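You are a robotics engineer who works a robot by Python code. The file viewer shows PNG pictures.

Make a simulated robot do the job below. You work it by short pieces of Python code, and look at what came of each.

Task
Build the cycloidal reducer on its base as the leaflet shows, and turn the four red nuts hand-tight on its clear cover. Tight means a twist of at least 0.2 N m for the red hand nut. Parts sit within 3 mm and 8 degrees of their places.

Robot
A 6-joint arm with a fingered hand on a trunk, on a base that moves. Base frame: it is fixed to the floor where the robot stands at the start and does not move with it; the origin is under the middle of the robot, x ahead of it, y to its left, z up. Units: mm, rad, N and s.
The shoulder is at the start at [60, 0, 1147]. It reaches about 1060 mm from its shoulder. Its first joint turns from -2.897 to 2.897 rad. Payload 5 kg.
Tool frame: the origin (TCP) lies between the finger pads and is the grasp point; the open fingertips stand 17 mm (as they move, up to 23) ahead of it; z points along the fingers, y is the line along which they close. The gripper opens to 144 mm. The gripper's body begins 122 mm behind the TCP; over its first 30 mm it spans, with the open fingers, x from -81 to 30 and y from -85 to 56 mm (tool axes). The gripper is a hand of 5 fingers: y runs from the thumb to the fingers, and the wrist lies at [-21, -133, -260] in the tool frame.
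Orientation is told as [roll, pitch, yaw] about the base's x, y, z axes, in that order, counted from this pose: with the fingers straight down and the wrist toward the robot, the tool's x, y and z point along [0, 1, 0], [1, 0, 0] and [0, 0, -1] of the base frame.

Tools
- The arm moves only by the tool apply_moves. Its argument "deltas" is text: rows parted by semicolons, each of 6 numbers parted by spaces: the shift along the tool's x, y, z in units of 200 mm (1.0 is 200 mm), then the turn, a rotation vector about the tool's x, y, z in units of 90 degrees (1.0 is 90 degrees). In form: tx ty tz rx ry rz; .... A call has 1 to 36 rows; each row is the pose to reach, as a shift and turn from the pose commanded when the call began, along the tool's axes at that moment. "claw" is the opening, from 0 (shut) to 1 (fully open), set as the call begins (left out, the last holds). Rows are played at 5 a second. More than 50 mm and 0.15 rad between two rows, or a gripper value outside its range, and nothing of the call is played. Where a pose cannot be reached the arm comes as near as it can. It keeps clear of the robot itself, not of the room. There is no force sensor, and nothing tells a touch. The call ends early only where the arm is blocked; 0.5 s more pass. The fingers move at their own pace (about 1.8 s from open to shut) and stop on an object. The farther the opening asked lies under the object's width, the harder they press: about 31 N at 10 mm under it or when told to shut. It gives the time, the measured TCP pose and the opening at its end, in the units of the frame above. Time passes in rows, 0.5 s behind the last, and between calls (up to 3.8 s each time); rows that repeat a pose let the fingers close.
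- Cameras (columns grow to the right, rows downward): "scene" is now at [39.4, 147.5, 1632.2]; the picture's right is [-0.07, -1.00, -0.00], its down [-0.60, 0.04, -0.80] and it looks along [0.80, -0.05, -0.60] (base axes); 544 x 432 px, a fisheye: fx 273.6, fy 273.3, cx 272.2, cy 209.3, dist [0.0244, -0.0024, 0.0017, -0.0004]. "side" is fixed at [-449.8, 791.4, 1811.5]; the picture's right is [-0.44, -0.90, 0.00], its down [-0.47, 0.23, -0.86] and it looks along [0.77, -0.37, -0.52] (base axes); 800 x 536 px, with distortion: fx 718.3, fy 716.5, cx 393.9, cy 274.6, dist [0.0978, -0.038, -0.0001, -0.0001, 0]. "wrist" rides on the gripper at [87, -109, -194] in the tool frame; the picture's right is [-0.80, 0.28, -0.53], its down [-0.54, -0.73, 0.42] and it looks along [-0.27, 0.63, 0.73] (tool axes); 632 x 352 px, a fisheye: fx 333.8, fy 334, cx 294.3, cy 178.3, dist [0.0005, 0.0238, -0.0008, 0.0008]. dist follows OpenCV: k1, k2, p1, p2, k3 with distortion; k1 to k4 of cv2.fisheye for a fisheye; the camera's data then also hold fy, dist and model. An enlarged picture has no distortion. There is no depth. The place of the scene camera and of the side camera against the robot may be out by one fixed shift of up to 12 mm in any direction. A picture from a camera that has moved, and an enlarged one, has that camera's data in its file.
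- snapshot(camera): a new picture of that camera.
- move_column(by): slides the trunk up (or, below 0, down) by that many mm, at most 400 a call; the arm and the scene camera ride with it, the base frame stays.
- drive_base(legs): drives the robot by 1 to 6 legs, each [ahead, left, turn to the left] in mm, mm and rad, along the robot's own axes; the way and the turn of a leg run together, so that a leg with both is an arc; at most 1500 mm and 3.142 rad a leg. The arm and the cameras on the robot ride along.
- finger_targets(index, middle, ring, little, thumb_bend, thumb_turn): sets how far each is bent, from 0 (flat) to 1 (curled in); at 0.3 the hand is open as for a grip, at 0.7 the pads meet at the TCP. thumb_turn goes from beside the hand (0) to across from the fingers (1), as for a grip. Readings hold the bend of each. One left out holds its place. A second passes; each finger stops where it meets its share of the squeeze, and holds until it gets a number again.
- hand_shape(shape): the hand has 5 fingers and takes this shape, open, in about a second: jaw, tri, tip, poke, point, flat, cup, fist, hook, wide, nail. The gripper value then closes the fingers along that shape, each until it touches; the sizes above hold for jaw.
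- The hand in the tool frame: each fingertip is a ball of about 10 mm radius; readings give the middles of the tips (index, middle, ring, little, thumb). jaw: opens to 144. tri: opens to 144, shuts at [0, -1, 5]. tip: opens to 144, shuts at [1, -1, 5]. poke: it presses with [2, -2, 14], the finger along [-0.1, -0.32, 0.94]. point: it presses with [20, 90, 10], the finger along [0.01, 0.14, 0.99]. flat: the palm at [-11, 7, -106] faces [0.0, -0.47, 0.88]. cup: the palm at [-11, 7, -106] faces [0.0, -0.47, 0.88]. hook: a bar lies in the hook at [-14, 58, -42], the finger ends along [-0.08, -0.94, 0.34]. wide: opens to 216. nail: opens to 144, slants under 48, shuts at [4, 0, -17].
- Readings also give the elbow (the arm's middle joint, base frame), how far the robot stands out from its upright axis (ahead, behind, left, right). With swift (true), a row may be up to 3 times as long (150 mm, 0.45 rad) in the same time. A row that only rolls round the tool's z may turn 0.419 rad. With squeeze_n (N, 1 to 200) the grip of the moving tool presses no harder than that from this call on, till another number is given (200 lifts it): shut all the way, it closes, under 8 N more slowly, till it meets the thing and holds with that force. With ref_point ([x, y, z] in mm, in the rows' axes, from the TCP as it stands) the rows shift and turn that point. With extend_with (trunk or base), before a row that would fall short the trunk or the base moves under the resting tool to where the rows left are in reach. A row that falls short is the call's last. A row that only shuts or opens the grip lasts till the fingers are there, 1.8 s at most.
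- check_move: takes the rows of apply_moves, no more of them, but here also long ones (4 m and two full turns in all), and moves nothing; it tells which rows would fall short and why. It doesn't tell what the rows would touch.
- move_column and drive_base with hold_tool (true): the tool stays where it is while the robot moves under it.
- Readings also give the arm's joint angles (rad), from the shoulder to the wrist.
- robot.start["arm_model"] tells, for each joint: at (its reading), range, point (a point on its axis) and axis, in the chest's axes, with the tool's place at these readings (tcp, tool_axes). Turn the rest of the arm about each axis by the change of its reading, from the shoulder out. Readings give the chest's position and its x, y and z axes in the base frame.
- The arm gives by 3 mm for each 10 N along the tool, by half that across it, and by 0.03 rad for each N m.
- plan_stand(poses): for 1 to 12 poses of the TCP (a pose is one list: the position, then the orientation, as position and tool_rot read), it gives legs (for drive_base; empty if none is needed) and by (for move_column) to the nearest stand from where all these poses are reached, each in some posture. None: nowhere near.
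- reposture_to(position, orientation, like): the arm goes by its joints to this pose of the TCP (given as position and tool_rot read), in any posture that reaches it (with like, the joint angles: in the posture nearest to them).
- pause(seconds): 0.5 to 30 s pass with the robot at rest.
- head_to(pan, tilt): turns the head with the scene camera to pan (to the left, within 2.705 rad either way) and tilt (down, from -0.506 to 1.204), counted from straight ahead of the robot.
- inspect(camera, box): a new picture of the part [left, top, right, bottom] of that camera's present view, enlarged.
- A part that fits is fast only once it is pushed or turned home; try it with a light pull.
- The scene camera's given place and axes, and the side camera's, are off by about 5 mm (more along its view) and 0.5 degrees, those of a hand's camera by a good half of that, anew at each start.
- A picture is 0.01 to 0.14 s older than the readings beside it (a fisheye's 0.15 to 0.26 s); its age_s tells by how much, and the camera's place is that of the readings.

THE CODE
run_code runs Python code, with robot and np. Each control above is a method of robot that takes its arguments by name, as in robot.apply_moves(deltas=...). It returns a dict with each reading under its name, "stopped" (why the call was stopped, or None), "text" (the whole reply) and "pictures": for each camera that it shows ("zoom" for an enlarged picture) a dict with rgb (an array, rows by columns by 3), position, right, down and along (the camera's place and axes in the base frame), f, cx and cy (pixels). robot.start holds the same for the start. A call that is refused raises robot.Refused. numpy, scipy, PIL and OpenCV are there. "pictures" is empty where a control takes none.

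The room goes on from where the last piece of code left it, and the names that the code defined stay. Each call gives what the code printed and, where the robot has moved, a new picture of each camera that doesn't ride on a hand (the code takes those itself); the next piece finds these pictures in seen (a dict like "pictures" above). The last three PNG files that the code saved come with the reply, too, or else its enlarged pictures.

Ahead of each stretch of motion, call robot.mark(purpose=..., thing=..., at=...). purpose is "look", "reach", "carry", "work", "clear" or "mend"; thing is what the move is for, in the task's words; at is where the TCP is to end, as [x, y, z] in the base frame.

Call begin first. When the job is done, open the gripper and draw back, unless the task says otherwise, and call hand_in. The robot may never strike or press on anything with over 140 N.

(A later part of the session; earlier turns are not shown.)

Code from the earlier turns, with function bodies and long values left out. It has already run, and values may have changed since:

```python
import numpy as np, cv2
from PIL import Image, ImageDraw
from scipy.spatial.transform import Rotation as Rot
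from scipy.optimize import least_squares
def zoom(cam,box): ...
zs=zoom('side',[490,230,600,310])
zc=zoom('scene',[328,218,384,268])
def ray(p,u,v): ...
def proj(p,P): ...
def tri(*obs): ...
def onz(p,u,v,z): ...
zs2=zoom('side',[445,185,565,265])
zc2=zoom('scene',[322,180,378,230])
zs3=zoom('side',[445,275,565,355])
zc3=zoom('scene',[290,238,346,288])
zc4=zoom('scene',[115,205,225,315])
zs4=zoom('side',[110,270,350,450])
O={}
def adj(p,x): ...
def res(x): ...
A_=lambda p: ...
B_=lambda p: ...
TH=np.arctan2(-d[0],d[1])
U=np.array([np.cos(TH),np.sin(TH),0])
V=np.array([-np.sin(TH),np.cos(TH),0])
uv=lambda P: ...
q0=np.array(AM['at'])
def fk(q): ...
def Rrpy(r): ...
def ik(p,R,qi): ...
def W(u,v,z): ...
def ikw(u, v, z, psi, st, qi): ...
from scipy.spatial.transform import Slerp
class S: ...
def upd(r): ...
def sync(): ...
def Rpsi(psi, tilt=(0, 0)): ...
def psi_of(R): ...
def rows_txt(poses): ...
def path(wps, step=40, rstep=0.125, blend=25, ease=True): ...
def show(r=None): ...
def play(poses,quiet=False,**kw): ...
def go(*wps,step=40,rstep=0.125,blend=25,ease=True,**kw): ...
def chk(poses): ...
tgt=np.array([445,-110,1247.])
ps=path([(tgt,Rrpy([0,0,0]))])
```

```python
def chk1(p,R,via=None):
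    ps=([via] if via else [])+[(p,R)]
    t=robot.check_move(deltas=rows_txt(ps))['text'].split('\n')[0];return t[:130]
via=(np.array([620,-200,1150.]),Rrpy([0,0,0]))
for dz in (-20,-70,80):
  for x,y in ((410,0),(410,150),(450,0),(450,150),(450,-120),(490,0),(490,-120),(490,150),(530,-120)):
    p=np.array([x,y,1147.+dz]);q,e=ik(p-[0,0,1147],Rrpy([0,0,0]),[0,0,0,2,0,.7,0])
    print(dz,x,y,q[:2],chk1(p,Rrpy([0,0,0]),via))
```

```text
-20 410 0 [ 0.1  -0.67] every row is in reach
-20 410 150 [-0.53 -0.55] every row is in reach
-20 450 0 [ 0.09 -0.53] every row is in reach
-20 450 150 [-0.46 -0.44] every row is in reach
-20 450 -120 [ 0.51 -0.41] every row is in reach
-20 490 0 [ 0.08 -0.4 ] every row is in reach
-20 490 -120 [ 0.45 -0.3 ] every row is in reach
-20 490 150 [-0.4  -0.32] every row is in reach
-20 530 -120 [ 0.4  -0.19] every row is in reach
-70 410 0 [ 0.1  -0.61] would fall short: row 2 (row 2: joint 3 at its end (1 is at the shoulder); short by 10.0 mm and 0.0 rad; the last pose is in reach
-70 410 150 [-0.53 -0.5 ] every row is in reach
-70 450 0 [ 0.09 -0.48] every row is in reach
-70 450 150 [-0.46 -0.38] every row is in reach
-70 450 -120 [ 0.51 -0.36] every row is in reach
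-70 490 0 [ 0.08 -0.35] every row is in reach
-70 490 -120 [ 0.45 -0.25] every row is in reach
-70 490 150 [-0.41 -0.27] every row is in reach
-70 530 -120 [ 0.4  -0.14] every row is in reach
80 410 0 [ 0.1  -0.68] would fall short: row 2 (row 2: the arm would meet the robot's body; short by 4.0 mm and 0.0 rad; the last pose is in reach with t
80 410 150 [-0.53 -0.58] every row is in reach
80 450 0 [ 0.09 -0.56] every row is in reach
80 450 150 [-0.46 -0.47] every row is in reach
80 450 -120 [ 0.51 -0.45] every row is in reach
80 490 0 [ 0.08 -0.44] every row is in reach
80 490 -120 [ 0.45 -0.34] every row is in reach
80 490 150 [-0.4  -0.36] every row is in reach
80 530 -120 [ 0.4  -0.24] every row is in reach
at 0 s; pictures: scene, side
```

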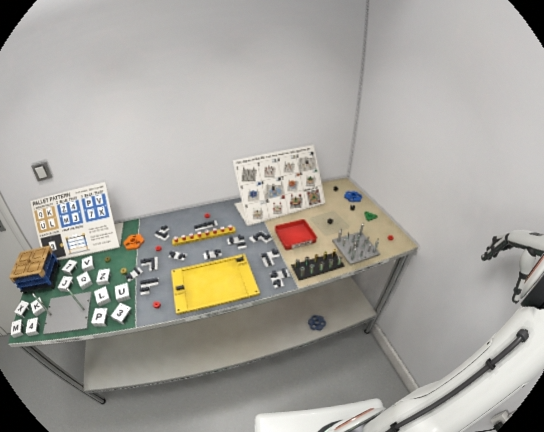

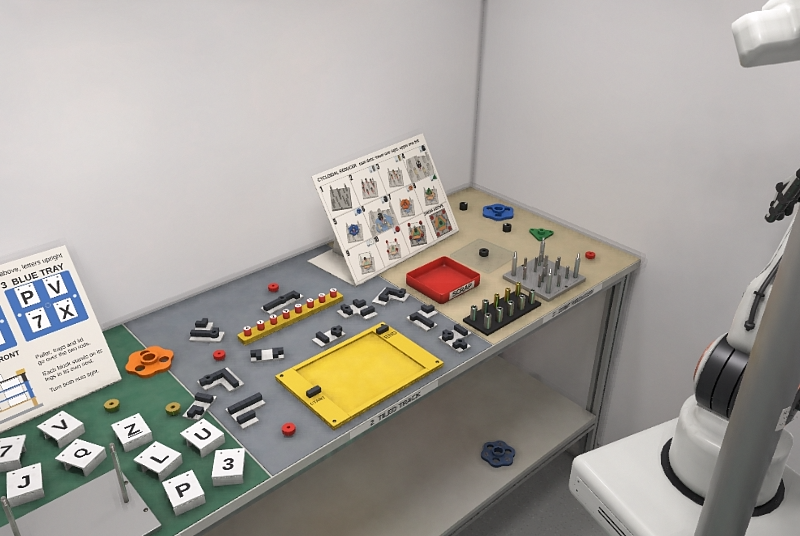

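```python
robot.mark(purpose='reach',thing='steel rollers',at=W(690,-420,1000).tolist())
ps=path([(np.array([520,-100,1240.]),Rrpy([0,0,0]))]);chk(ps)
play(ps,claw=0.3)
r=upd(robot.drive_base(legs=[[0,0,float(TH)],[172,-321,0]]));print(r['text'])
```

```text
every row is in reach
fingertips at the last pose, as now bent (base frame): [[601.0, -90.0, 1235.0], [602.0, -115.0, 1234.0], [603.0, -138.0, 1240.0], [600.0, -160.0, 1266.0], [437.0, -99.0, 1237.0]]
t 3.4 uvz [ 475.09 -230.95 1240.5 ] psi -15.30 rp [-0.06  0.11] err [-0.9  2.1  0.5] w 43.4 stop None q [0.351, -0.293, 0.0, 1.95, -0.01, 1.038, -0.735] chest [1.0, -0.4, 1146.0]
time_s: 6.7
position: [775.5, -221.9, 1240.8]
tool_rot: [0.001, 0.0, 0.269]
width: 43.4
shape: jaw
bend: [0.58, 0.58, 0.58, 0.58, 0.58, 1.0]
fingertips: [[7.4, 31.4, 5.5], [-14.9, 31.4, 5.7], [-38.0, 31.9, 0.2], [-61.2, 34.8, -17.6], [0.1, -33.5, 3.5]]
joint angles: [0.351, -0.295, 0.0, 1.95, -0.007, 1.038, -0.735]
elbow: [240.6, -245.4, 1496.4]
trunk travel left (down, up): [-556.0, 34.0]
robot x, y, heading: [245.9, -266.6, 0.271]
stands out: [605.0, 319.0, 319.0, 319.0]
chest position: [249.1, -266.0, 1146.3]
chest axes: [[0.964, 0.2658, -0.0001], [-0.2658, 0.964, -0.0004], [0.0, 0.0005, 1.0]]
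head pan, tilt: [-0.066, 0.649]
at 7 s; pictures: scene, side
```

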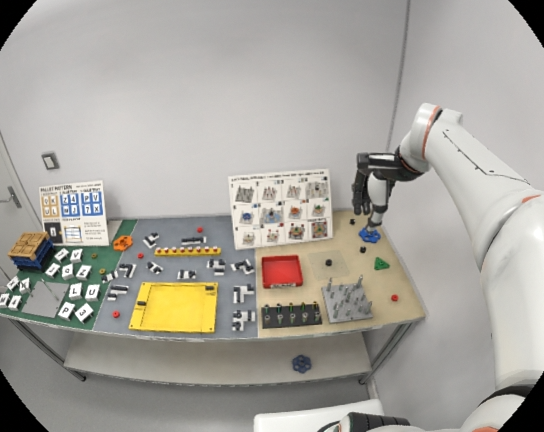

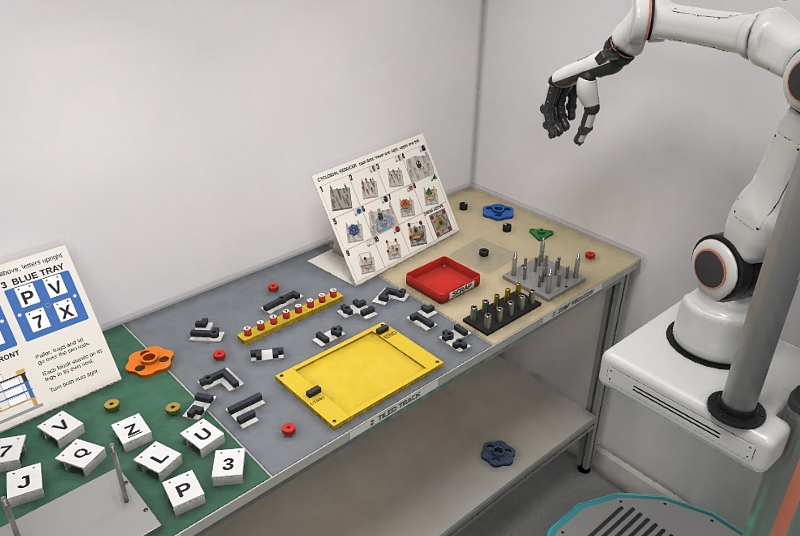

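```python
r=upd(robot.hand_shape(shape='tip'));print(r['width'],r['bend'],r['fingertips'])
r=upd(robot.move_column(by=-240));sync();show();print(r['text'])
w1=robot.snapshot(camera='wrist')['pictures']['wrist']
Image.fromarray(w1['rgb']).resize((1264,704),Image.LANCZOS).save('w.png')
z=zoom('side',[480,120,720,320]);Image.fromarray(z['rgb']).save('a.png')
```

```text
131.8 [0.31, 0.91, 0.94, 0.95, 0.32, 0.97] [[-0.8, 80.9, 3.8], [-12.4, -5.1, -60.9], [-35.8, -10.8, -76.0], [-51.5, -12.3, -84.0], [0.5, -81.6, 2.6]]
t 11.1 uvz [ 690.56 -417.37 1000.4 ] psi 0.17 rp [0.06 0.  ] err [0. 0. 0.] w 137.7 stop None q [0.349, -0.295, 0.0, 1.948, -0.01, 1.042, -0.733] chest [248.6, -266.1, 905.1]
time_s: 11.1
position: [776.0, -221.1, 1000.4]
tool_rot: [0.001, 0.0, 0.269]
width: 137.7
shape: tip
bend: [0.3, 0.93, 0.95, 0.96, 0.34, 0.97]
fingertips: [[-0.8, 80.9, 3.8], [-12.6, -5.3, -67.4], [-35.4, -9.2, -78.0], [-51.3, -11.2, -87.8], [-0.6, -82.8, 3.2]]
joint angles: [0.349, -0.295, 0.0, 1.948, -0.01, 1.042, -0.733]
elbow: [240.7, -244.2, 1256.4]
trunk travel left (down, up): [-316.0, 274.0]
robot x, y, heading: [246.0, -266.5, 0.271]
stands out: [614.0, 319.0, 319.0, 319.0]
chest position: [248.6, -266.1, 905.1]
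chest axes: [[0.964, 0.2658, -0.0004], [-0.2658, 0.964, -0.0002], [0.0003, 0.0003, 1.0]]
head pan, tilt: [-0.066, 0.649]
at 13 s; pictures: scene, side, w.png, a.png
```

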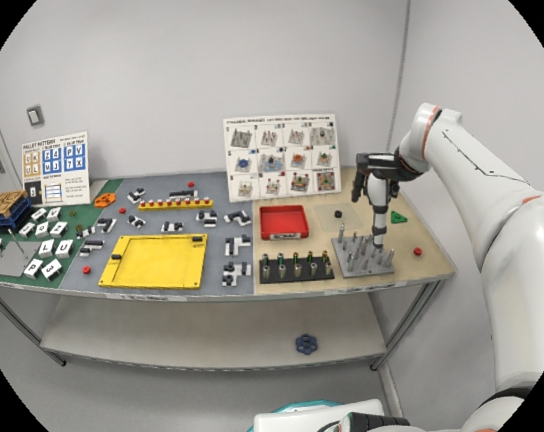

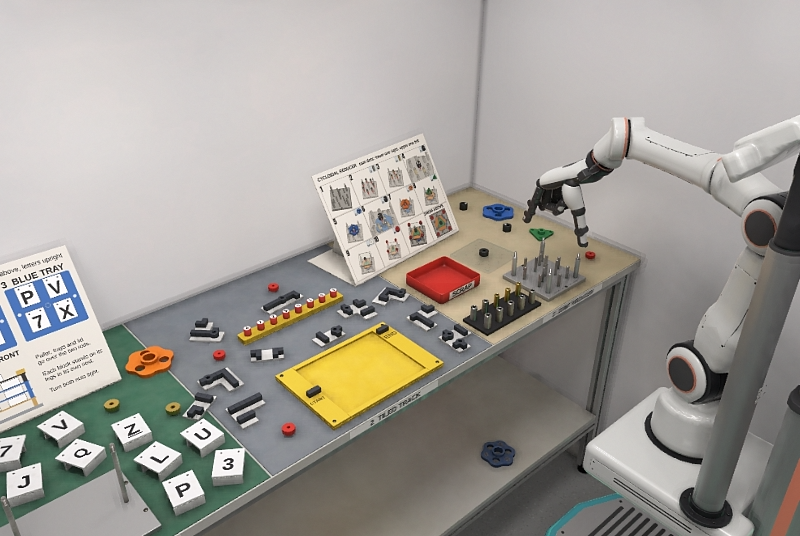

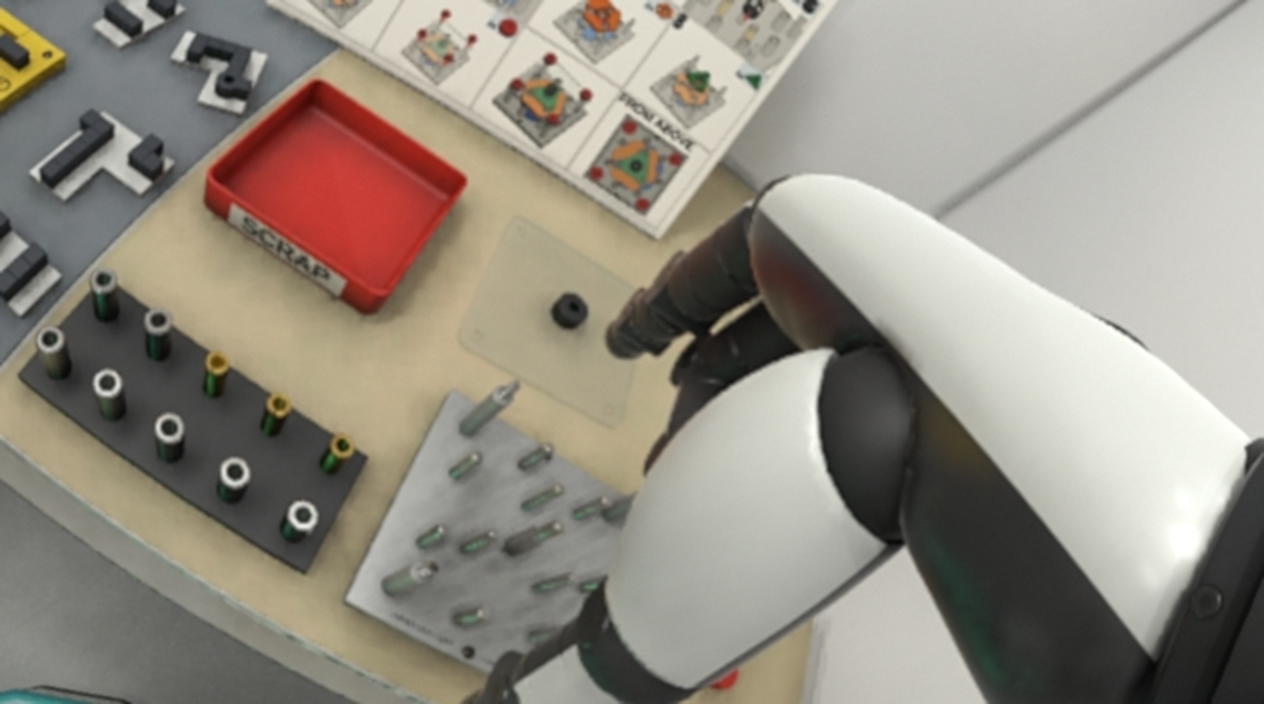

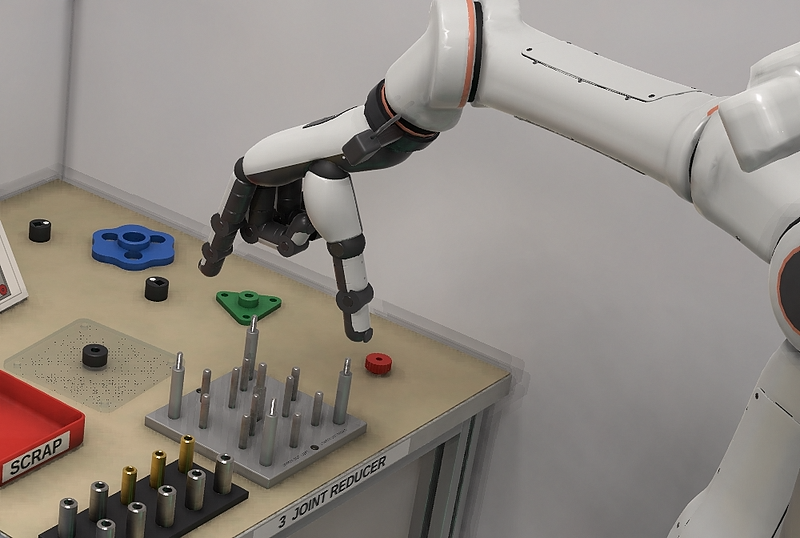

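```python
z=zoom('scene',[305,124,341,160]);Image.fromarray(z['rgb']).resize((900,900),Image.LANCZOS).save('a.png')
z=zoom('scene',[252,143,290,181]);Image.fromarray(z['rgb']).resize((900,900),Image.LANCZOS).save('b.png')
z=zoom('wrist',[275,48,365,112]);Image.fromarray(z['rgb']).resize((1264,704),Image.LANCZOS).save('c.png');print(z['rgb'].shape)
```

```text
(632, 632, 3)
at 16 s; pictures: a.png, b.png, c.png
```

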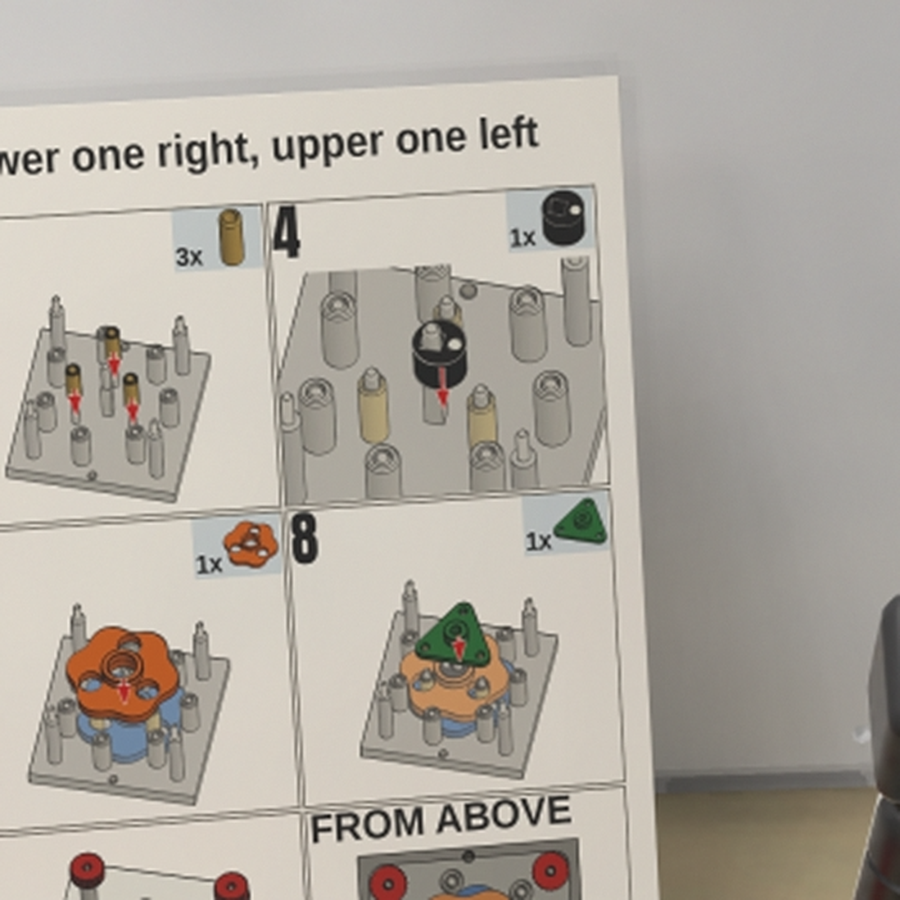

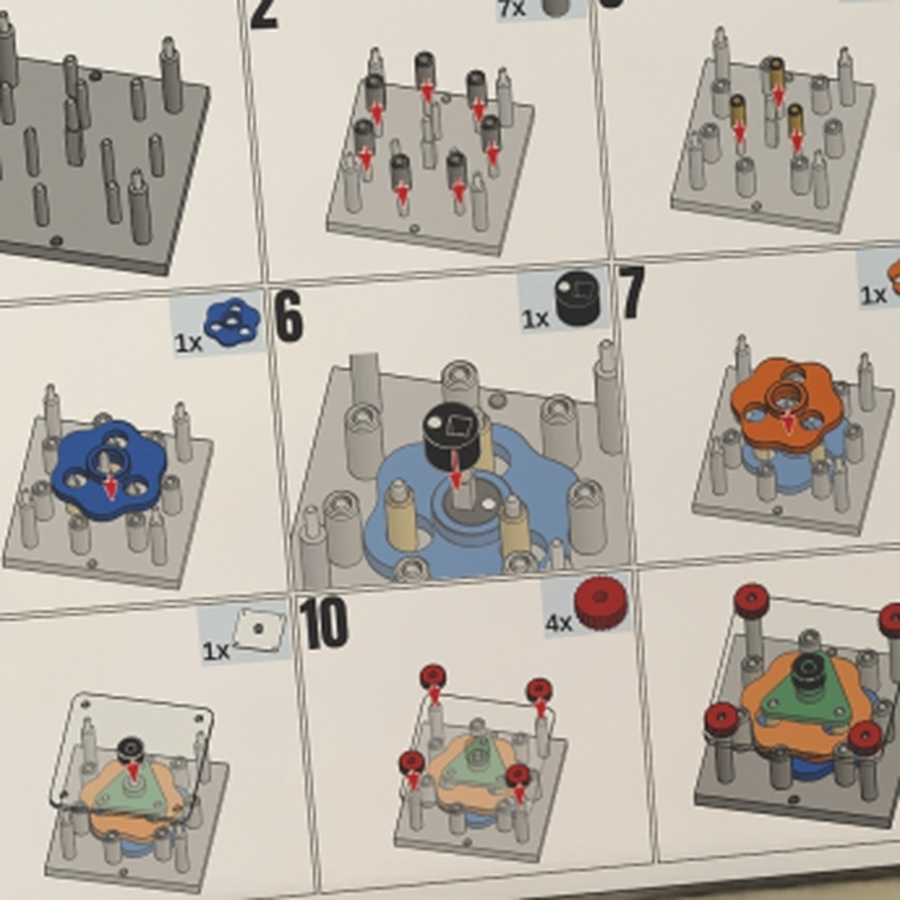

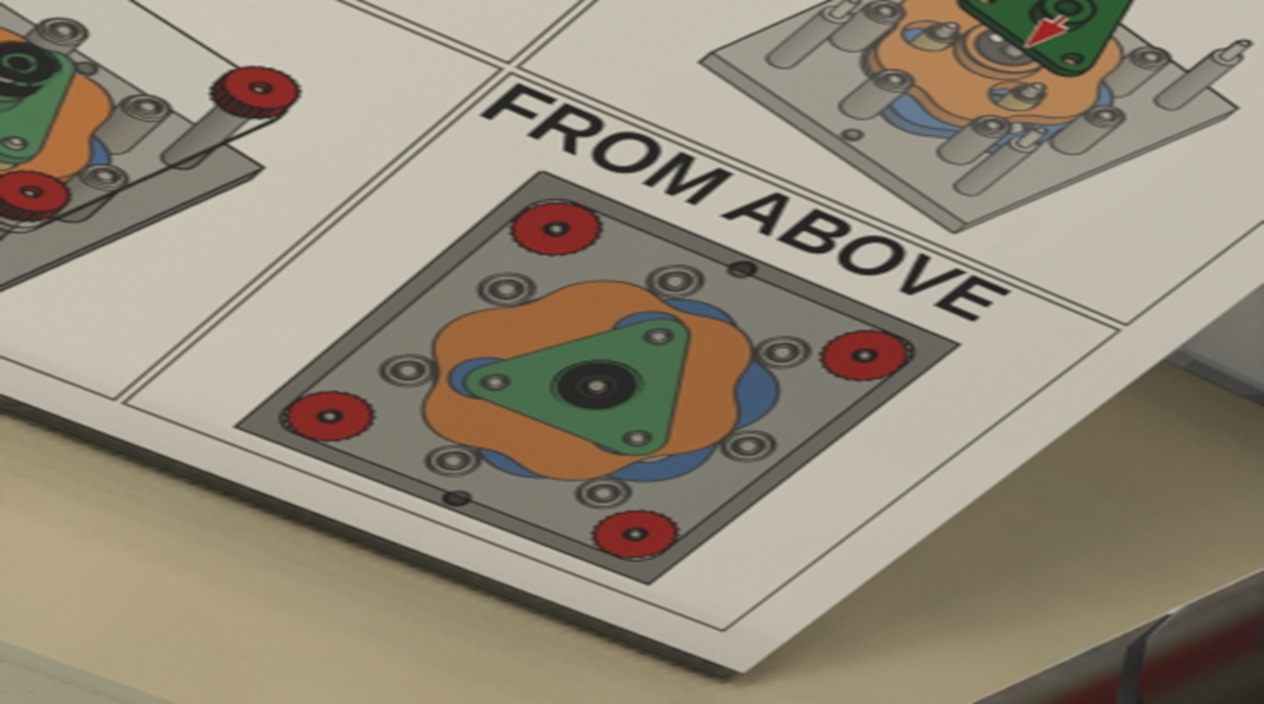

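```python
leafw=z
VIEWS={}
def shot(name,cam,P=None,rad=None,box=None):
    # enlarged picture around world point P, covering +-rad mm
    if box is None:
        full=robot.snapshot(camera=cam)['pictures'][cam]
        c=proj(full,P);h=max(8,full['f']*rad/np.linalg.norm(np.array(P)-full['position']))
        H,Wd=full['rgb'].shape[:2];hy=h if cam!='side' else h*0.67
        box=[max(0,c[0]-h),max(0,c[1]-hy),min(Wd,c[0]+h),min(H,c[1]+hy)]
    p=dict(robot.inspect(camera=cam,box=[int(round(b)) for b in box])['pictures']['zoom'])
    p.update(cam=cam,tp=S.p.copy(),tR=S.R.copy(),t=S.r['time_s'],name=name,head=np.array(S.r['chest position']))
    VIEWS[name]=p;return p
def save(p,fn,k=1.6,pts=None,curves=None,crop=None):
    im=Image.fromarray(p['rgb']);x0=y0=0
    if crop is not None:
        x0,y0=int(crop[0]),int(crop[1]);im=im.crop([int(c) for c in crop])
    im=im.resize((int(im.width*k),int(im.height*k)),Image.BICUBIC);d=ImageDraw.Draw(im)
    T=lambda q:((q[0]-x0+.5)*k-.5,(q[1]-y0+.5)*k-.5)
    for q in (pts if pts is not None else []):
        x,y=T(q);d.line([x-4,y,x+4,y],fill=(255,0,255));d.line([x,y-4,x,y+4],fill=(255,0,255))
    for c in (curves or []):
        col=(0,255,255)
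        if isinstance(c,tuple): c,col=c
        for q in c: d.point(T(q),fill=col)
    if fn: im.save(fn)
    return im
p=shot('w1b','wrist',box=[170,185,330,345]);save(p,'a.png');print({k:v for k,v in p.items() if k!='rgb'})
p=shot('w1r','wrist',box=[5,115,195,305]);save(p,'b.png')
p=shot('c1b','scene',box=[329,215,399,285]);save(p,'c.png',2)
```

```text
{'position': array([ 648.9, -165.9, 1193.8]), 'right': array([ 0.49, -0.69,  0.53]), 'down': array([-0.56, -0.72, -0.42]), 'along': array([ 0.67, -0.09, -0.73]), 'f': 1143.6, 'cx': 493.1, 'cy': -23.1, 'age_s': 0.21, 'cam': 'wrist', 'tp': array([ 776. , -221.1, 1000.4]), 'tR': array([[-0.27,  0.96, -0.  ],
       [ 0.96,  0.27,  0.  ],
       [ 0.  , -0.  , -1.  ]]), 't': 11.1, 'name': 'w1b', 'head': array([ 248.6, -266.1,  905.1])}
at 20 s; pictures: a.png, b.png, c.png
```

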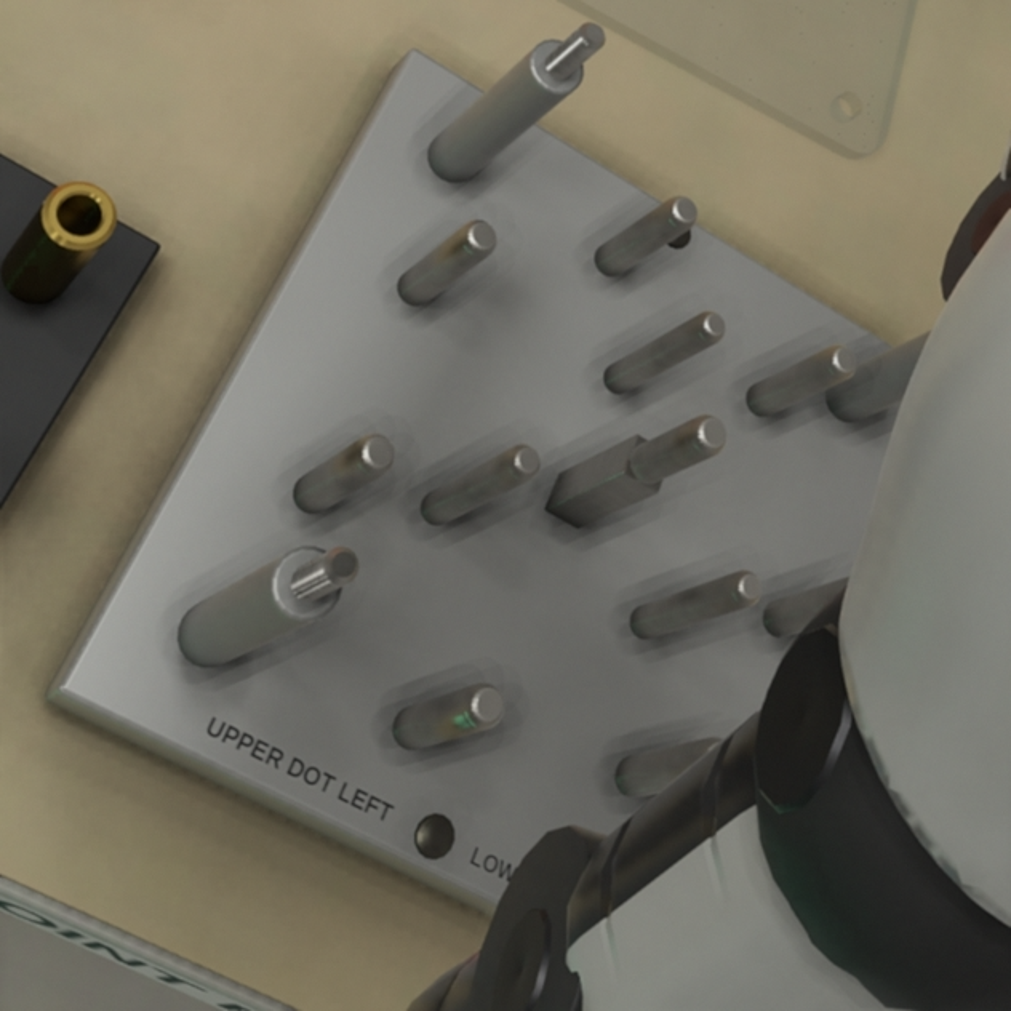

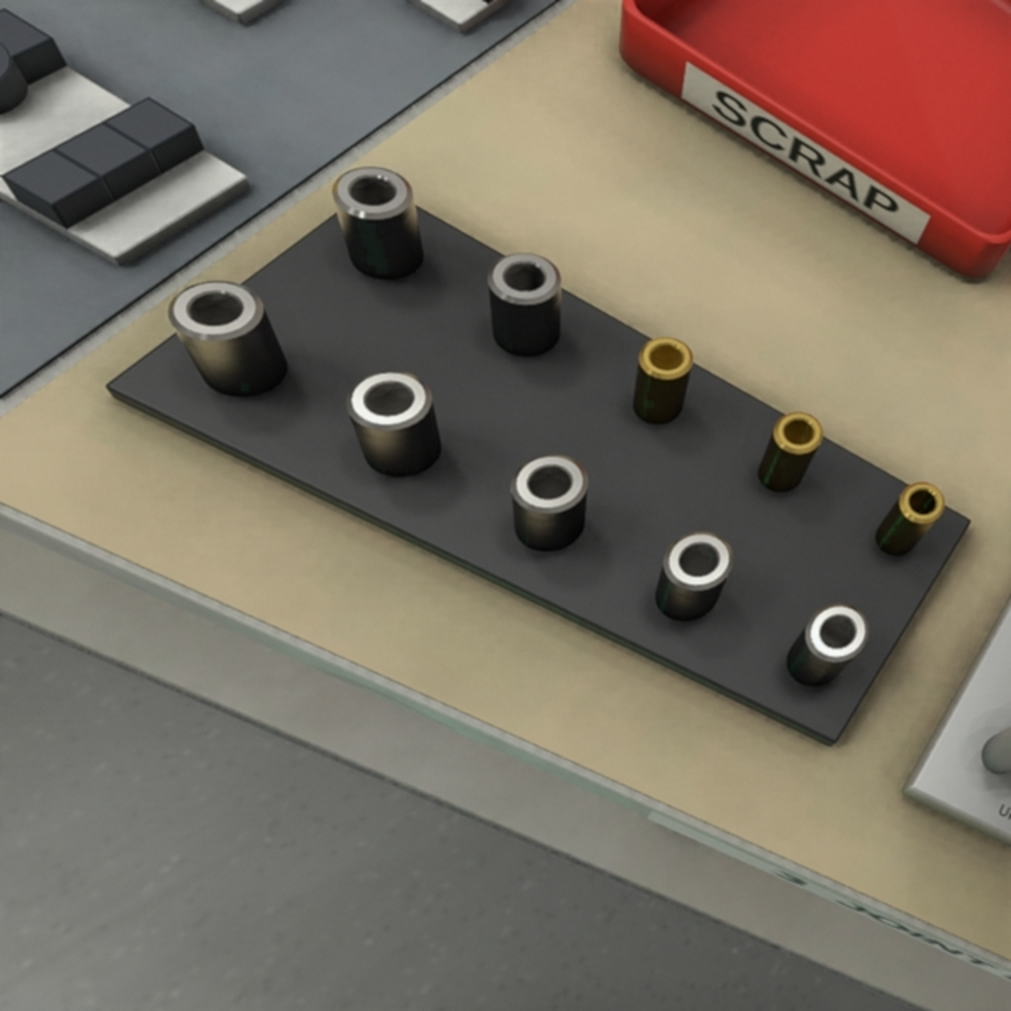

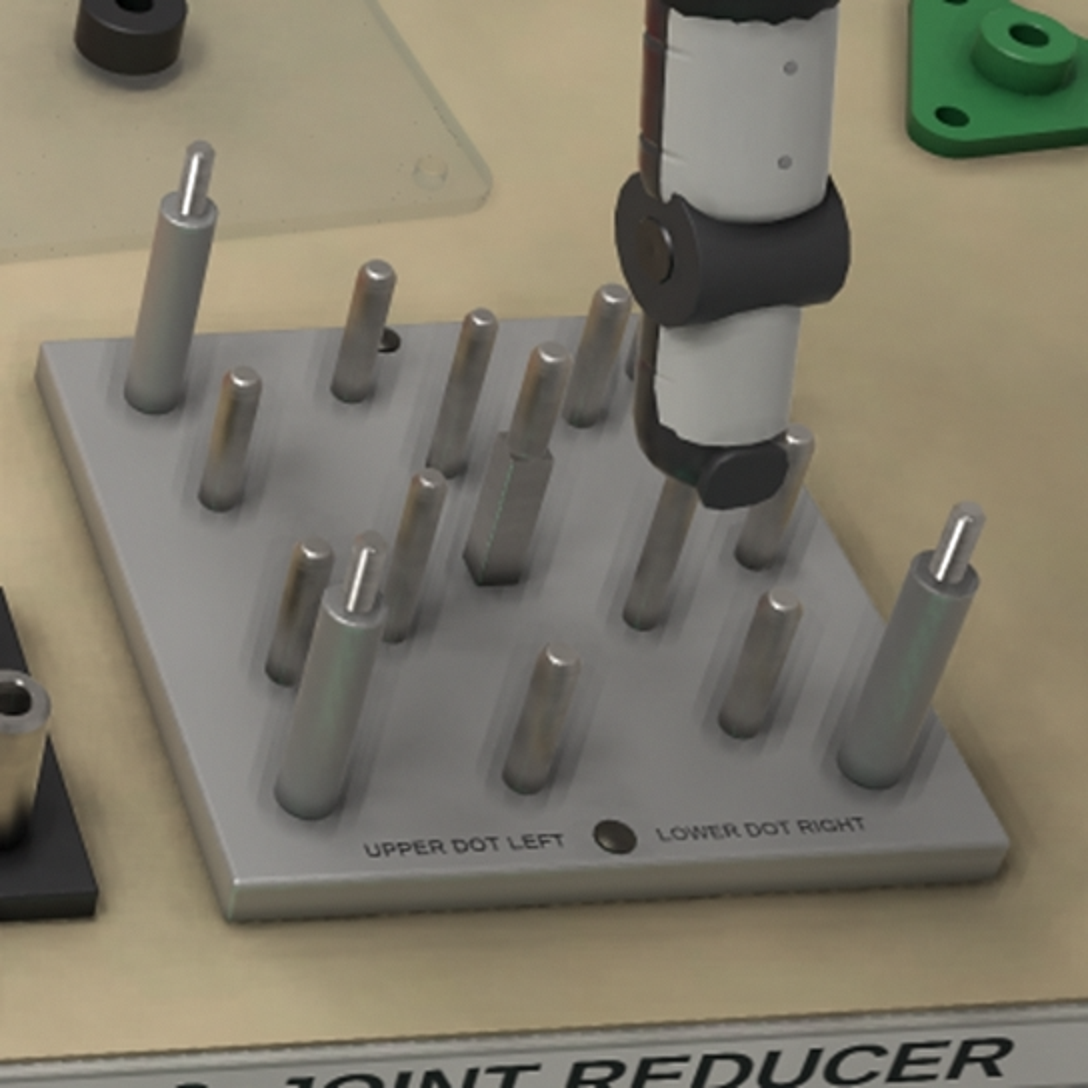

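```python
def unk(q,k): return ((q[0]+.5)/k-.5,(q[1]+.5)/k-.5)
for n,p,c in (('s0b',zs,'side'),('s0r',zs3,'side'),('s0f',zs2,'side'),('s0l',zs4,'side'),('c0b',zc,'scene'),('c0r',zc3,'scene'),('c0f',zc2,'scene'),('c0l',zc4,'scene')):
    VIEWS[n]=dict(p,cam=c,t=0.0,name=n)
OBS=[]
def add(view,d,k=1,sig=1.0):
    for n,q in d.items(): OBS.append((view,n,np.array(unk(q,k)),sig))
add('w1b',dict(R0=(684,210),R1=(481,236),R2=(377,453),R3=(486,705),R6=(843,359),I0=(712,324),I1=(525,461),I2=(749,585),shaft=(711,433),BL=(591,37),FL=(342,565),scr=(434,835)),1.6)
add('w1r',dict(S1=(216,307),S2=(391,399),S3=(550,482),S4=(699,559),S5=(839,631),S6=(373,190),S7=(525,276),B1=(666,357),B2=(798,432),B3=(922,501),rackFL=(107,386),rackFR=(835,740),rackBR=(969,521)),1.6)
add('c1b',dict(R0=(376,268),R1=(243,375),R2=(315,546),R3=(562,654),R4=(782,598),R6=(613,292),I0=(481,316),I1=(428,477),shaft=(550,350),BL=(200,149),FL=(370,539),FR=(968,510),scr=(614,835),g3=(952,116),greenhub=(1029,35)),2)
add('s0b',dict(R0=(273,187),R1=(269,249),R2=(370,299),R3=(498,297),R4=(553,242),R5=(495,182),R6=(372,159),I0=(345,183),I1=(395,250),I2=(479,204),shaft=(411,171),BL=(205,144),BR=(391,52),FR=(625,157),FL=(440,259),scr=(541,379)))
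add('c0b',dict(R0=(201,185),R1=(170,237),R2=(220,297),R3=(317,320),R4=(381,285),R5=(364,221),R6=(285,179),I0=(248,199),I1=(254,263),I2=(336,242),shaft=(285,209),BL=(140,154),BR=(317,110),FR=(446,241),FL=(258,292),scr=(342,381)))
vn={id(zs2):'s0f',id(zs3):'s0r',id(zs4):'s0l',id(zc2):'c0f',id(zc3):'c0r',id(zc4):'c0l'}
for k,ob in O.items():
    for p,q in ob:
        if id(p) in vn: add(vn[id(p)],{k:q})
p=shot('c1r','scene',box=[256,228,338,300]);save(p,'a.png',2)
p=shot('c1f','scene',box=[322,186,412,240]);save(p,'b.png',2)
p=shot('c1l','scene',box=[70,170,205,290]);save(p,'c.png',2)
```

```text
at 24 s; pictures: a.png, b.png, c.png
```

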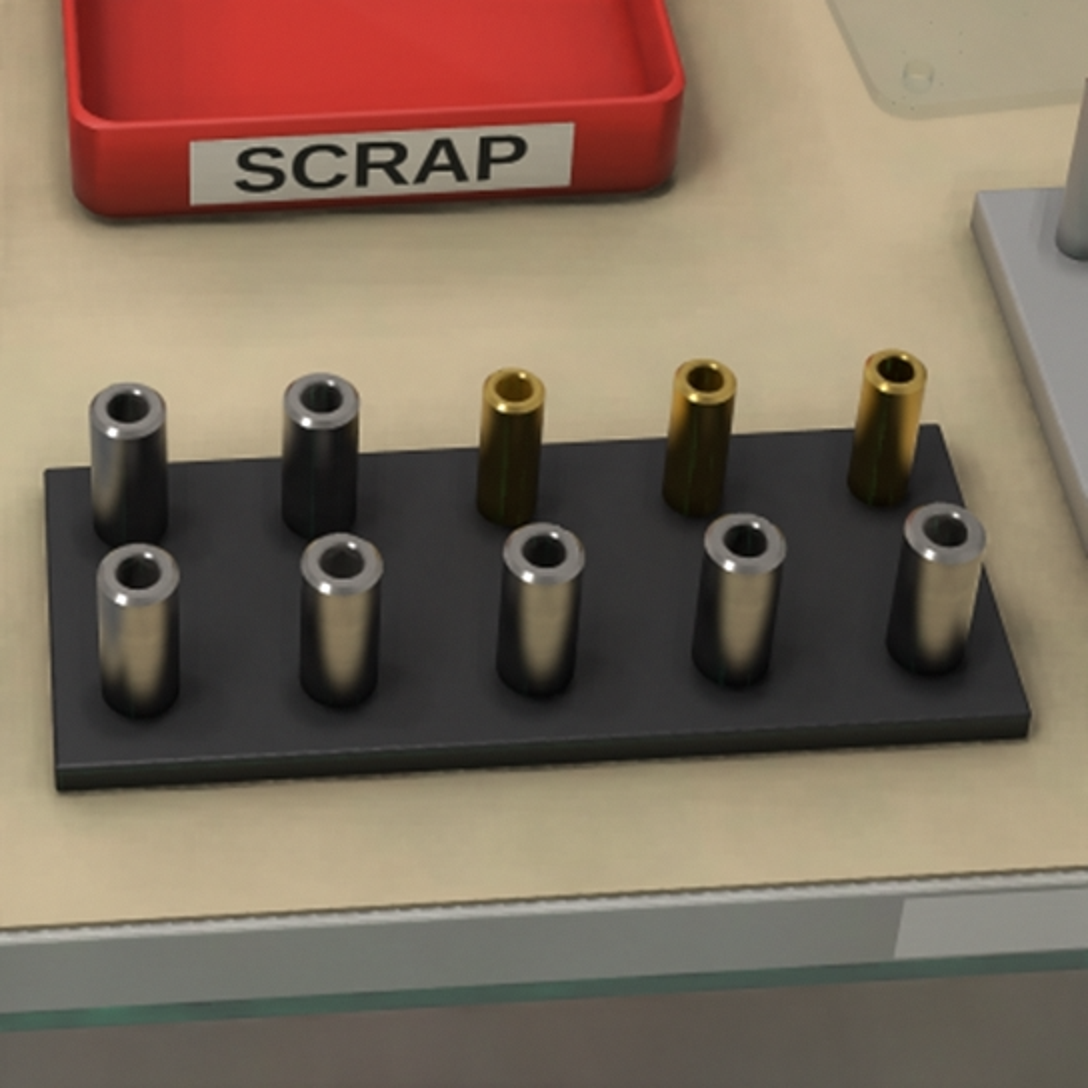

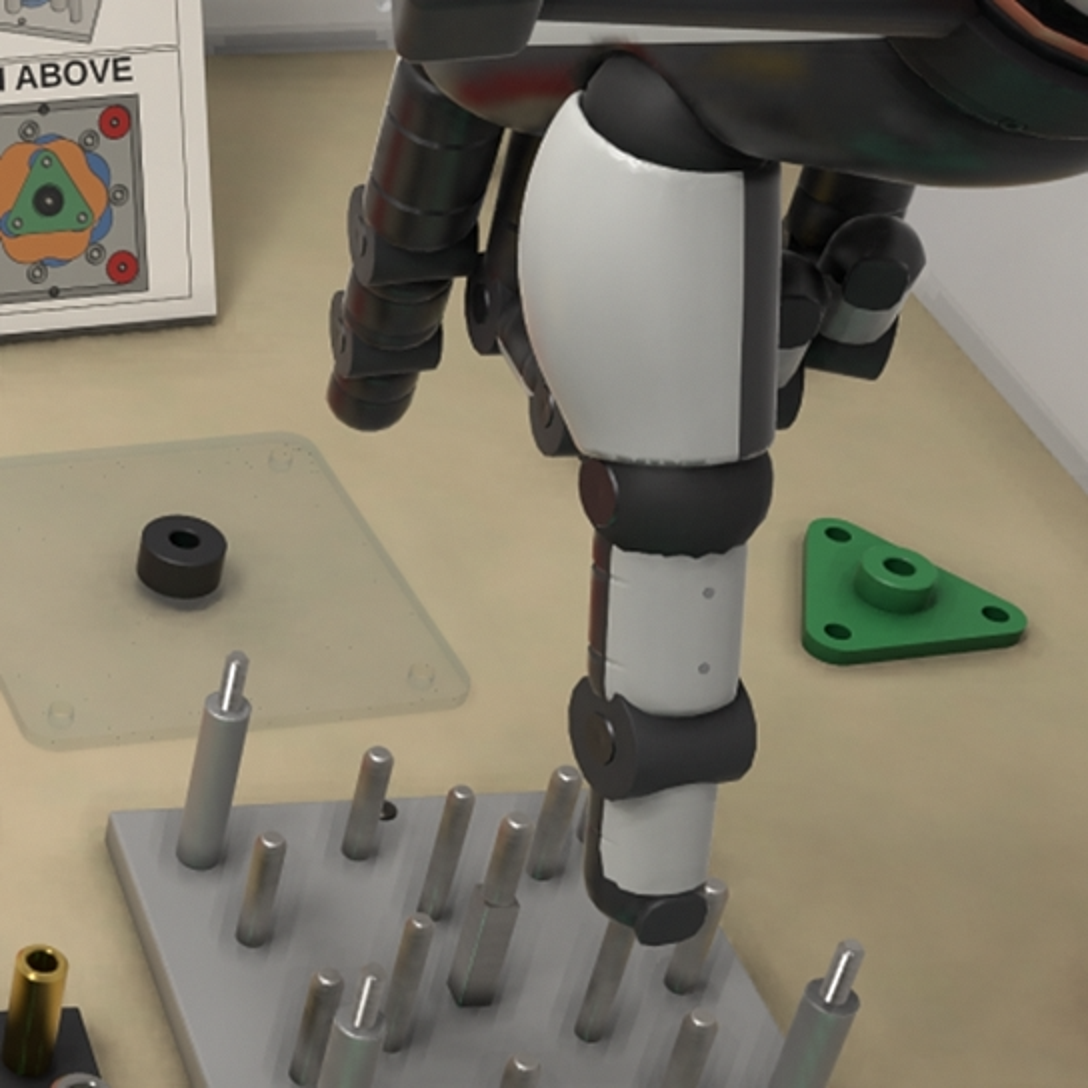

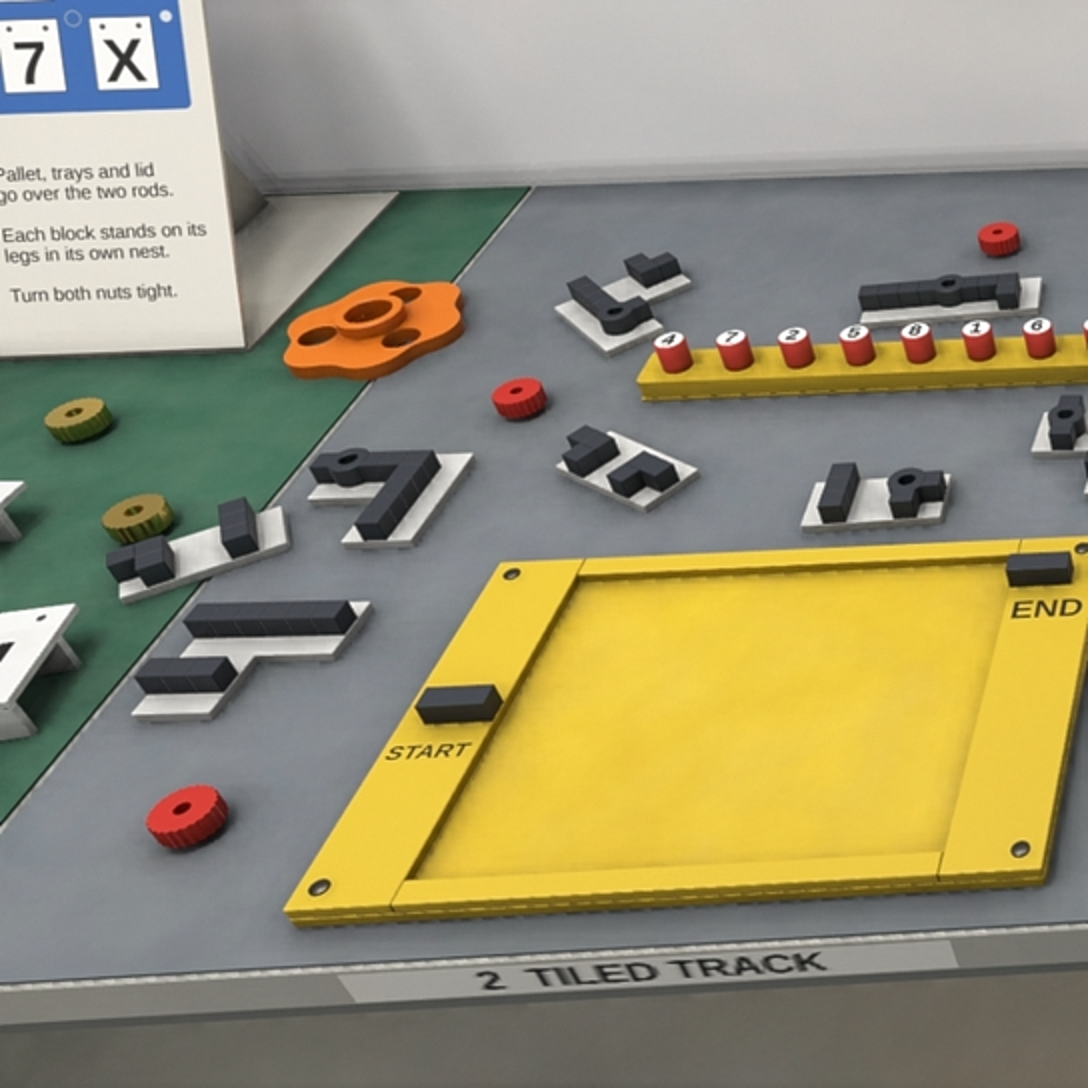

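```python
add('c1r',dict(S1=(138,572),S2=(342,561),S3=(544,550),S4=(746,540),S5=(945,530),S6=(128,407),S7=(322,397),B1=(514,387),B2=(705,379),B3=(896,369),rackFL=(56,766),rackFR=(1029,714),rackBR=(939,424),rackBL=(45,470)),2)
add('c1f',dict(knob=(184,540),g1=(838,534),g2=(995,613),g3=(838,631),greenhub=(898,567),BL=(237,658),FR=(851,948)),2)
add('c1l',dict(N1=(999,233),N2=(517,390),N3=(182,808),orhub=(368,313),ys1=(512,573),ys2=(319,887)),2,1.5)
from scipy.sparse import lil_matrix
def camfix(p,c,d=None):
    # c: mount offset in the camera's own axes; d: pose noise of this view (world shift, turn about the TCP)
    Rc=np.array([p['right'],p['down'],p['along']],float).T
    u_,_,vt=np.linalg.svd(Rc);Rc=u_@vt
    pos=np.array(p['position'],float)+Rc@c[:3];Rc=Rc@Rot.from_rotvec(c[3:6]/1000).as_matrix()
    if d is not None:
        Rd=Rot.from_rotvec(d[3:6]/1000).as_matrix();o=p['tp'] if p['cam']=='wrist' else pos
        pos=o+Rd@(pos-o)+d[:3];Rc=Rd@Rc
    q=dict(p);q.update(position=pos,right=Rc[:,0],down=Rc[:,1],along=Rc[:,2]);return q
GROUPS=[['N1','N2','N3'],['BL','BR','FR','FL'],['S%d'%i for i in range(1,8)]+['B1','B2','B3'],['g1','g2','g3'],['cam1dot','cam2dot'],['R%d'%i for i in range(7)],['I0','I1','I2']]
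CAL={'wrist':np.zeros(6),'scene':np.zeros(6),'side':np.zeros(6)};DV={};PW={}
def vkey(p): return (p['cam'],p['t'] if p['cam']!='side' else 0)
def BA(verbose=True):
    from collections import Counter
    cnt=Counter(n for _,n,_,_ in OBS);names=[n for n in cnt if cnt[n]>1]
    keys=sorted({vkey(VIEWS[v]) for v,_,_,_ in OBS if VIEWS[v]['cam']!='side'})
    cams=list(CAL);x0=[CAL[c] for c in cams]+[DV.get(k,np.zeros(6)) for k in keys]
    for n in names:
        x0.append(PW[n] if n in PW else tri(*[(VIEWS[v],q) for v,m,q,_ in OBS if m==n])[0])
    x0=np.concatenate(x0);o1=18;o2=o1+6*len(keys)
    byv={}
    for v,n,q,s_ in OBS:
        if n in names: byv.setdefault(v,[]).append((names.index(n),q,s_))
    def f(x,det=False):
        X=x[o2:].reshape(-1,3);r=[]
        for v,l in byv.items():
            p=VIEWS[v];i=cams.index(p['cam']);d=None
            if p['cam']!='side': j=keys.index(vkey(p));d=x[o1+6*j:o1+6*j+6]
            e=(np.atleast_2d(proj(camfix(p,x[6*i:6*i+6],d),X[[a for a,_,_ in l]]))-np.array([b for _,b,_ in l]))/np.array([c for _,_,c in l])[:,None]
            if det: print(v,'rms %.2f'%np.sqrt((e**2).mean()),[(names[l[k][0]],e[k].round(1)) for k in range(len(l)) if np.abs(e[k]).max()>2.2])
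            r.append(e.ravel())
        r.append(x[:6]/[2,2,3,3.5,3.5,3.5]);r.append(x[6:12]/[7,7,8,7,7,7]);r.append(x[12:18]/[8,8,9,7,7,7])
        for j,k in enumerate(keys):
            sg=[.4,.4,.4,1.2,1.2,1.2] if k[0]=='wrist' else ([.5,.5,.5,1,1,1] if k[1]>5 else [5,5,1,1,1,6])
            r.append(x[o1+6*j:o1+6*j+6]/sg)
        for g in GROUPS:
            zz=np.array([X[names.index(n),2] for n in g if n in names]);r.append((zz-zz.mean())/0.15)
        return np.concatenate(r)
    s=least_squares(f,x0,loss='soft_l1',f_scale=2.,max_nfev=30);x=s.x
    for i,c in enumerate(cams): CAL[c]=x[6*i:6*i+6]
    for j,k in enumerate(keys): DV[k]=x[o1+6*j:o1+6*j+6]
    for i,n in enumerate(names): PW[n]=x[o2+3*i:o2+3*i+3]
    if verbose:
        f(x,True);print(CAL);print(DV)
        C=np.linalg.inv(s.jac.T@s.jac);print('sd wrist',np.sqrt(np.diag(C))[:6])
def cam(p): return camfix(p,CAL[p['cam']],DV.get(vkey(p)) if p['cam']!='side' else None)
uvz=lambda P:np.r_[uv(P),P[2]]
BA()
for n,P in PW.items(): print(n,uvz(P))
c=uv(PW['shaft'])
for n in ['R%d'%i for i in range(7)]+['I0','I1','I2','BL','BR','FR','FL','scr']:
    d=uv(PW[n])-c;print(n,np.hypot(*d).round(2),np.degrees(np.arctan2(d[1],d[0])).round(2))
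```

```text
w1b rms 0.34 []
w1r rms 0.70 [('rackBR', array([ 3. , -0.6]))]
c1b rms 0.39 []
s0b rms 0.57 []
c0b rms 0.62 []
s0f rms 0.15 []
c0f rms 0.30 []
s0r rms 0.36 []
c0r rms 0.91 [('rackFR', array([0. , 3.5]))]
s0l rms 0.27 []
c0l rms 0.34 []
c1r rms 0.50 []
c1f rms 0.32 []
c1l rms 0.45 []
{'wrist': array([ 0.31,  6.17, -4.08, -0.51, -1.87, -3.25]), 'scene': array([-1.1 ,  2.21,  8.36,  8.4 , -1.06,  1.43]), 'side': array([-2.78,  1.01,  2.29, -2.29,  1.64,  0.66])}
{('scene', 0.0): array([ 0.06,  0.42,  0.11, -0.54, -0.08,  0.24]), ('scene', 11.1): array([ 0.02,  0.01, -0.06,  0.57,  0.07, -0.02]), ('wrist', 11.1): array([-0.11, -0.1 , -0.01,  0.03,  0.02,  0.48])}
sd wrist [1.91 3.85 3.52 2.92 2.85 2.82]
R0 [ 777.32 -449.21  869.22]
R1 [ 746.97 -411.26  869.2 ]
R2 [ 698.34 -411.46  869.21]
R3 [ 667.97 -449.55  869.16]
R6 [ 766.61 -496.51  869.18]
I0 [ 752.58 -461.54  877.16]
I1 [ 707.53 -435.79  877.19]
I2 [ 708.1  -487.67  877.14]
shaft [ 722.82 -461.58  895.26]
BL [ 777.93 -405.43  904.14]
FL [ 666.54 -405.88  904.11]
scr [ 652.66 -462.06  834.58]
S1 [ 666.84 -184.56  866.16]
S2 [ 667.02 -224.51  866.14]
S3 [ 666.92 -264.3   866.19]
S4 [ 666.99 -304.18  866.18]
S5 [ 667.07 -344.04  866.12]
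S6 [ 710.6  -184.42  866.12]
S7 [ 710.76 -224.26  866.15]
B1 [ 710.67 -264.03  866.14]
B2 [ 710.65 -303.85  866.15]
B3 [ 710.86 -343.81  866.16]
rackFL [ 649.48 -167.1   829.38]
rackFR [ 649.9  -361.41  830.51]
rackBR [ 729.98 -362.36  827.98]
R4 [ 679.07 -496.86  869.21]
FR [ 666.77 -517.91  904.14]
g3 [ 867.25 -627.35  828.31]
greenhub [ 884.09 -651.02  838.89]
R5 [ 722.74 -517.51  869.21]
BR [ 778.61 -517.4   904.14]
cam1dot [1150.24 -613.73  840.77]
cam2dot [ 975.51 -599.27  840.75]
bluehub [1055.3  -657.84  844.05]
g1 [ 914.62 -648.92  828.31]
g2 [ 872.43 -679.22  828.31]
knob [ 909.16 -435.78  841.07]
mat [ 618.59 -155.59  821.96]
rackBL [ 727.58 -166.64  829.63]
N1 [1140.02   95.81  837.03]
N2 [981.87 337.73 837.03]
N3 [687.51 354.73 837.05]
orhub [1065.03  457.99  842.37]
ys1 [827.81 277.95 835.41]
ys2 [644.06 277.79 835.42]
gold [887.11 492.12 836.75]
R0 55.89 12.78
R1 55.82 64.36
R2 55.77 116.03
R3 56.15 167.63
R4 56.2 -141.11
R5 55.93 -90.08
R6 56.02 -38.58
I0 29.76 0.08
I1 29.98 120.65
I2 29.96 -119.43
BL 78.68 45.53
BR 78.92 -45.02
FR 79.46 -134.86
FL 79.18 135.3
scr 70.16 -179.6
at 24 s; pictures: none, as the robot has not moved
```

```python
def tips(): return np.array(S.r['fingertips'],float)@S.R.T+S.p
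def ballc(p,P,r=10,n=60):
    o=np.array(p['position']);d=(P-o)/np.linalg.norm(P-o);a=np.cross(d,[0,0,1]);a/=np.linalg.norm(a);b=np.cross(d,a)
    t=np.linspace(0,2*np.pi,n);return proj(p,P+r*(np.outer(np.cos(t),a)+np.outer(np.sin(t),b)))
def sheet(ims,fn,cols=None):
    cols=cols or len(ims);rows=(len(ims)+cols-1)//cols;w_=max(i.width for i in ims);h_=max(i.height for i in ims)
    o=Image.new('RGB',(w_*cols,h_*rows))
    for k,i in enumerate(ims): o.paste(i,((k%cols)*w_,(k//cols)*h_))
    o.save(fn)
T=tips();ims=[]
for nm,c_,j,rad in (('wi','wrist',0,30),('ci','scene',0,30),('si','side',0,45),('ct','scene',4,30),('st','side',4,45)):
    p=shot(nm+'1',c_,T[j],rad)
    ims.append(save(p,None,500/p['rgb'].shape[0],curves=[(ballc(p,T[j],n=200),(255,255,0)),ballc(cam(p),T[j],n=200)],crop=None if c_!='side' else [131,0,669,538]))
sheet(ims,'a.png',3)
```

```text
at 29 s; pictures: a.png
```

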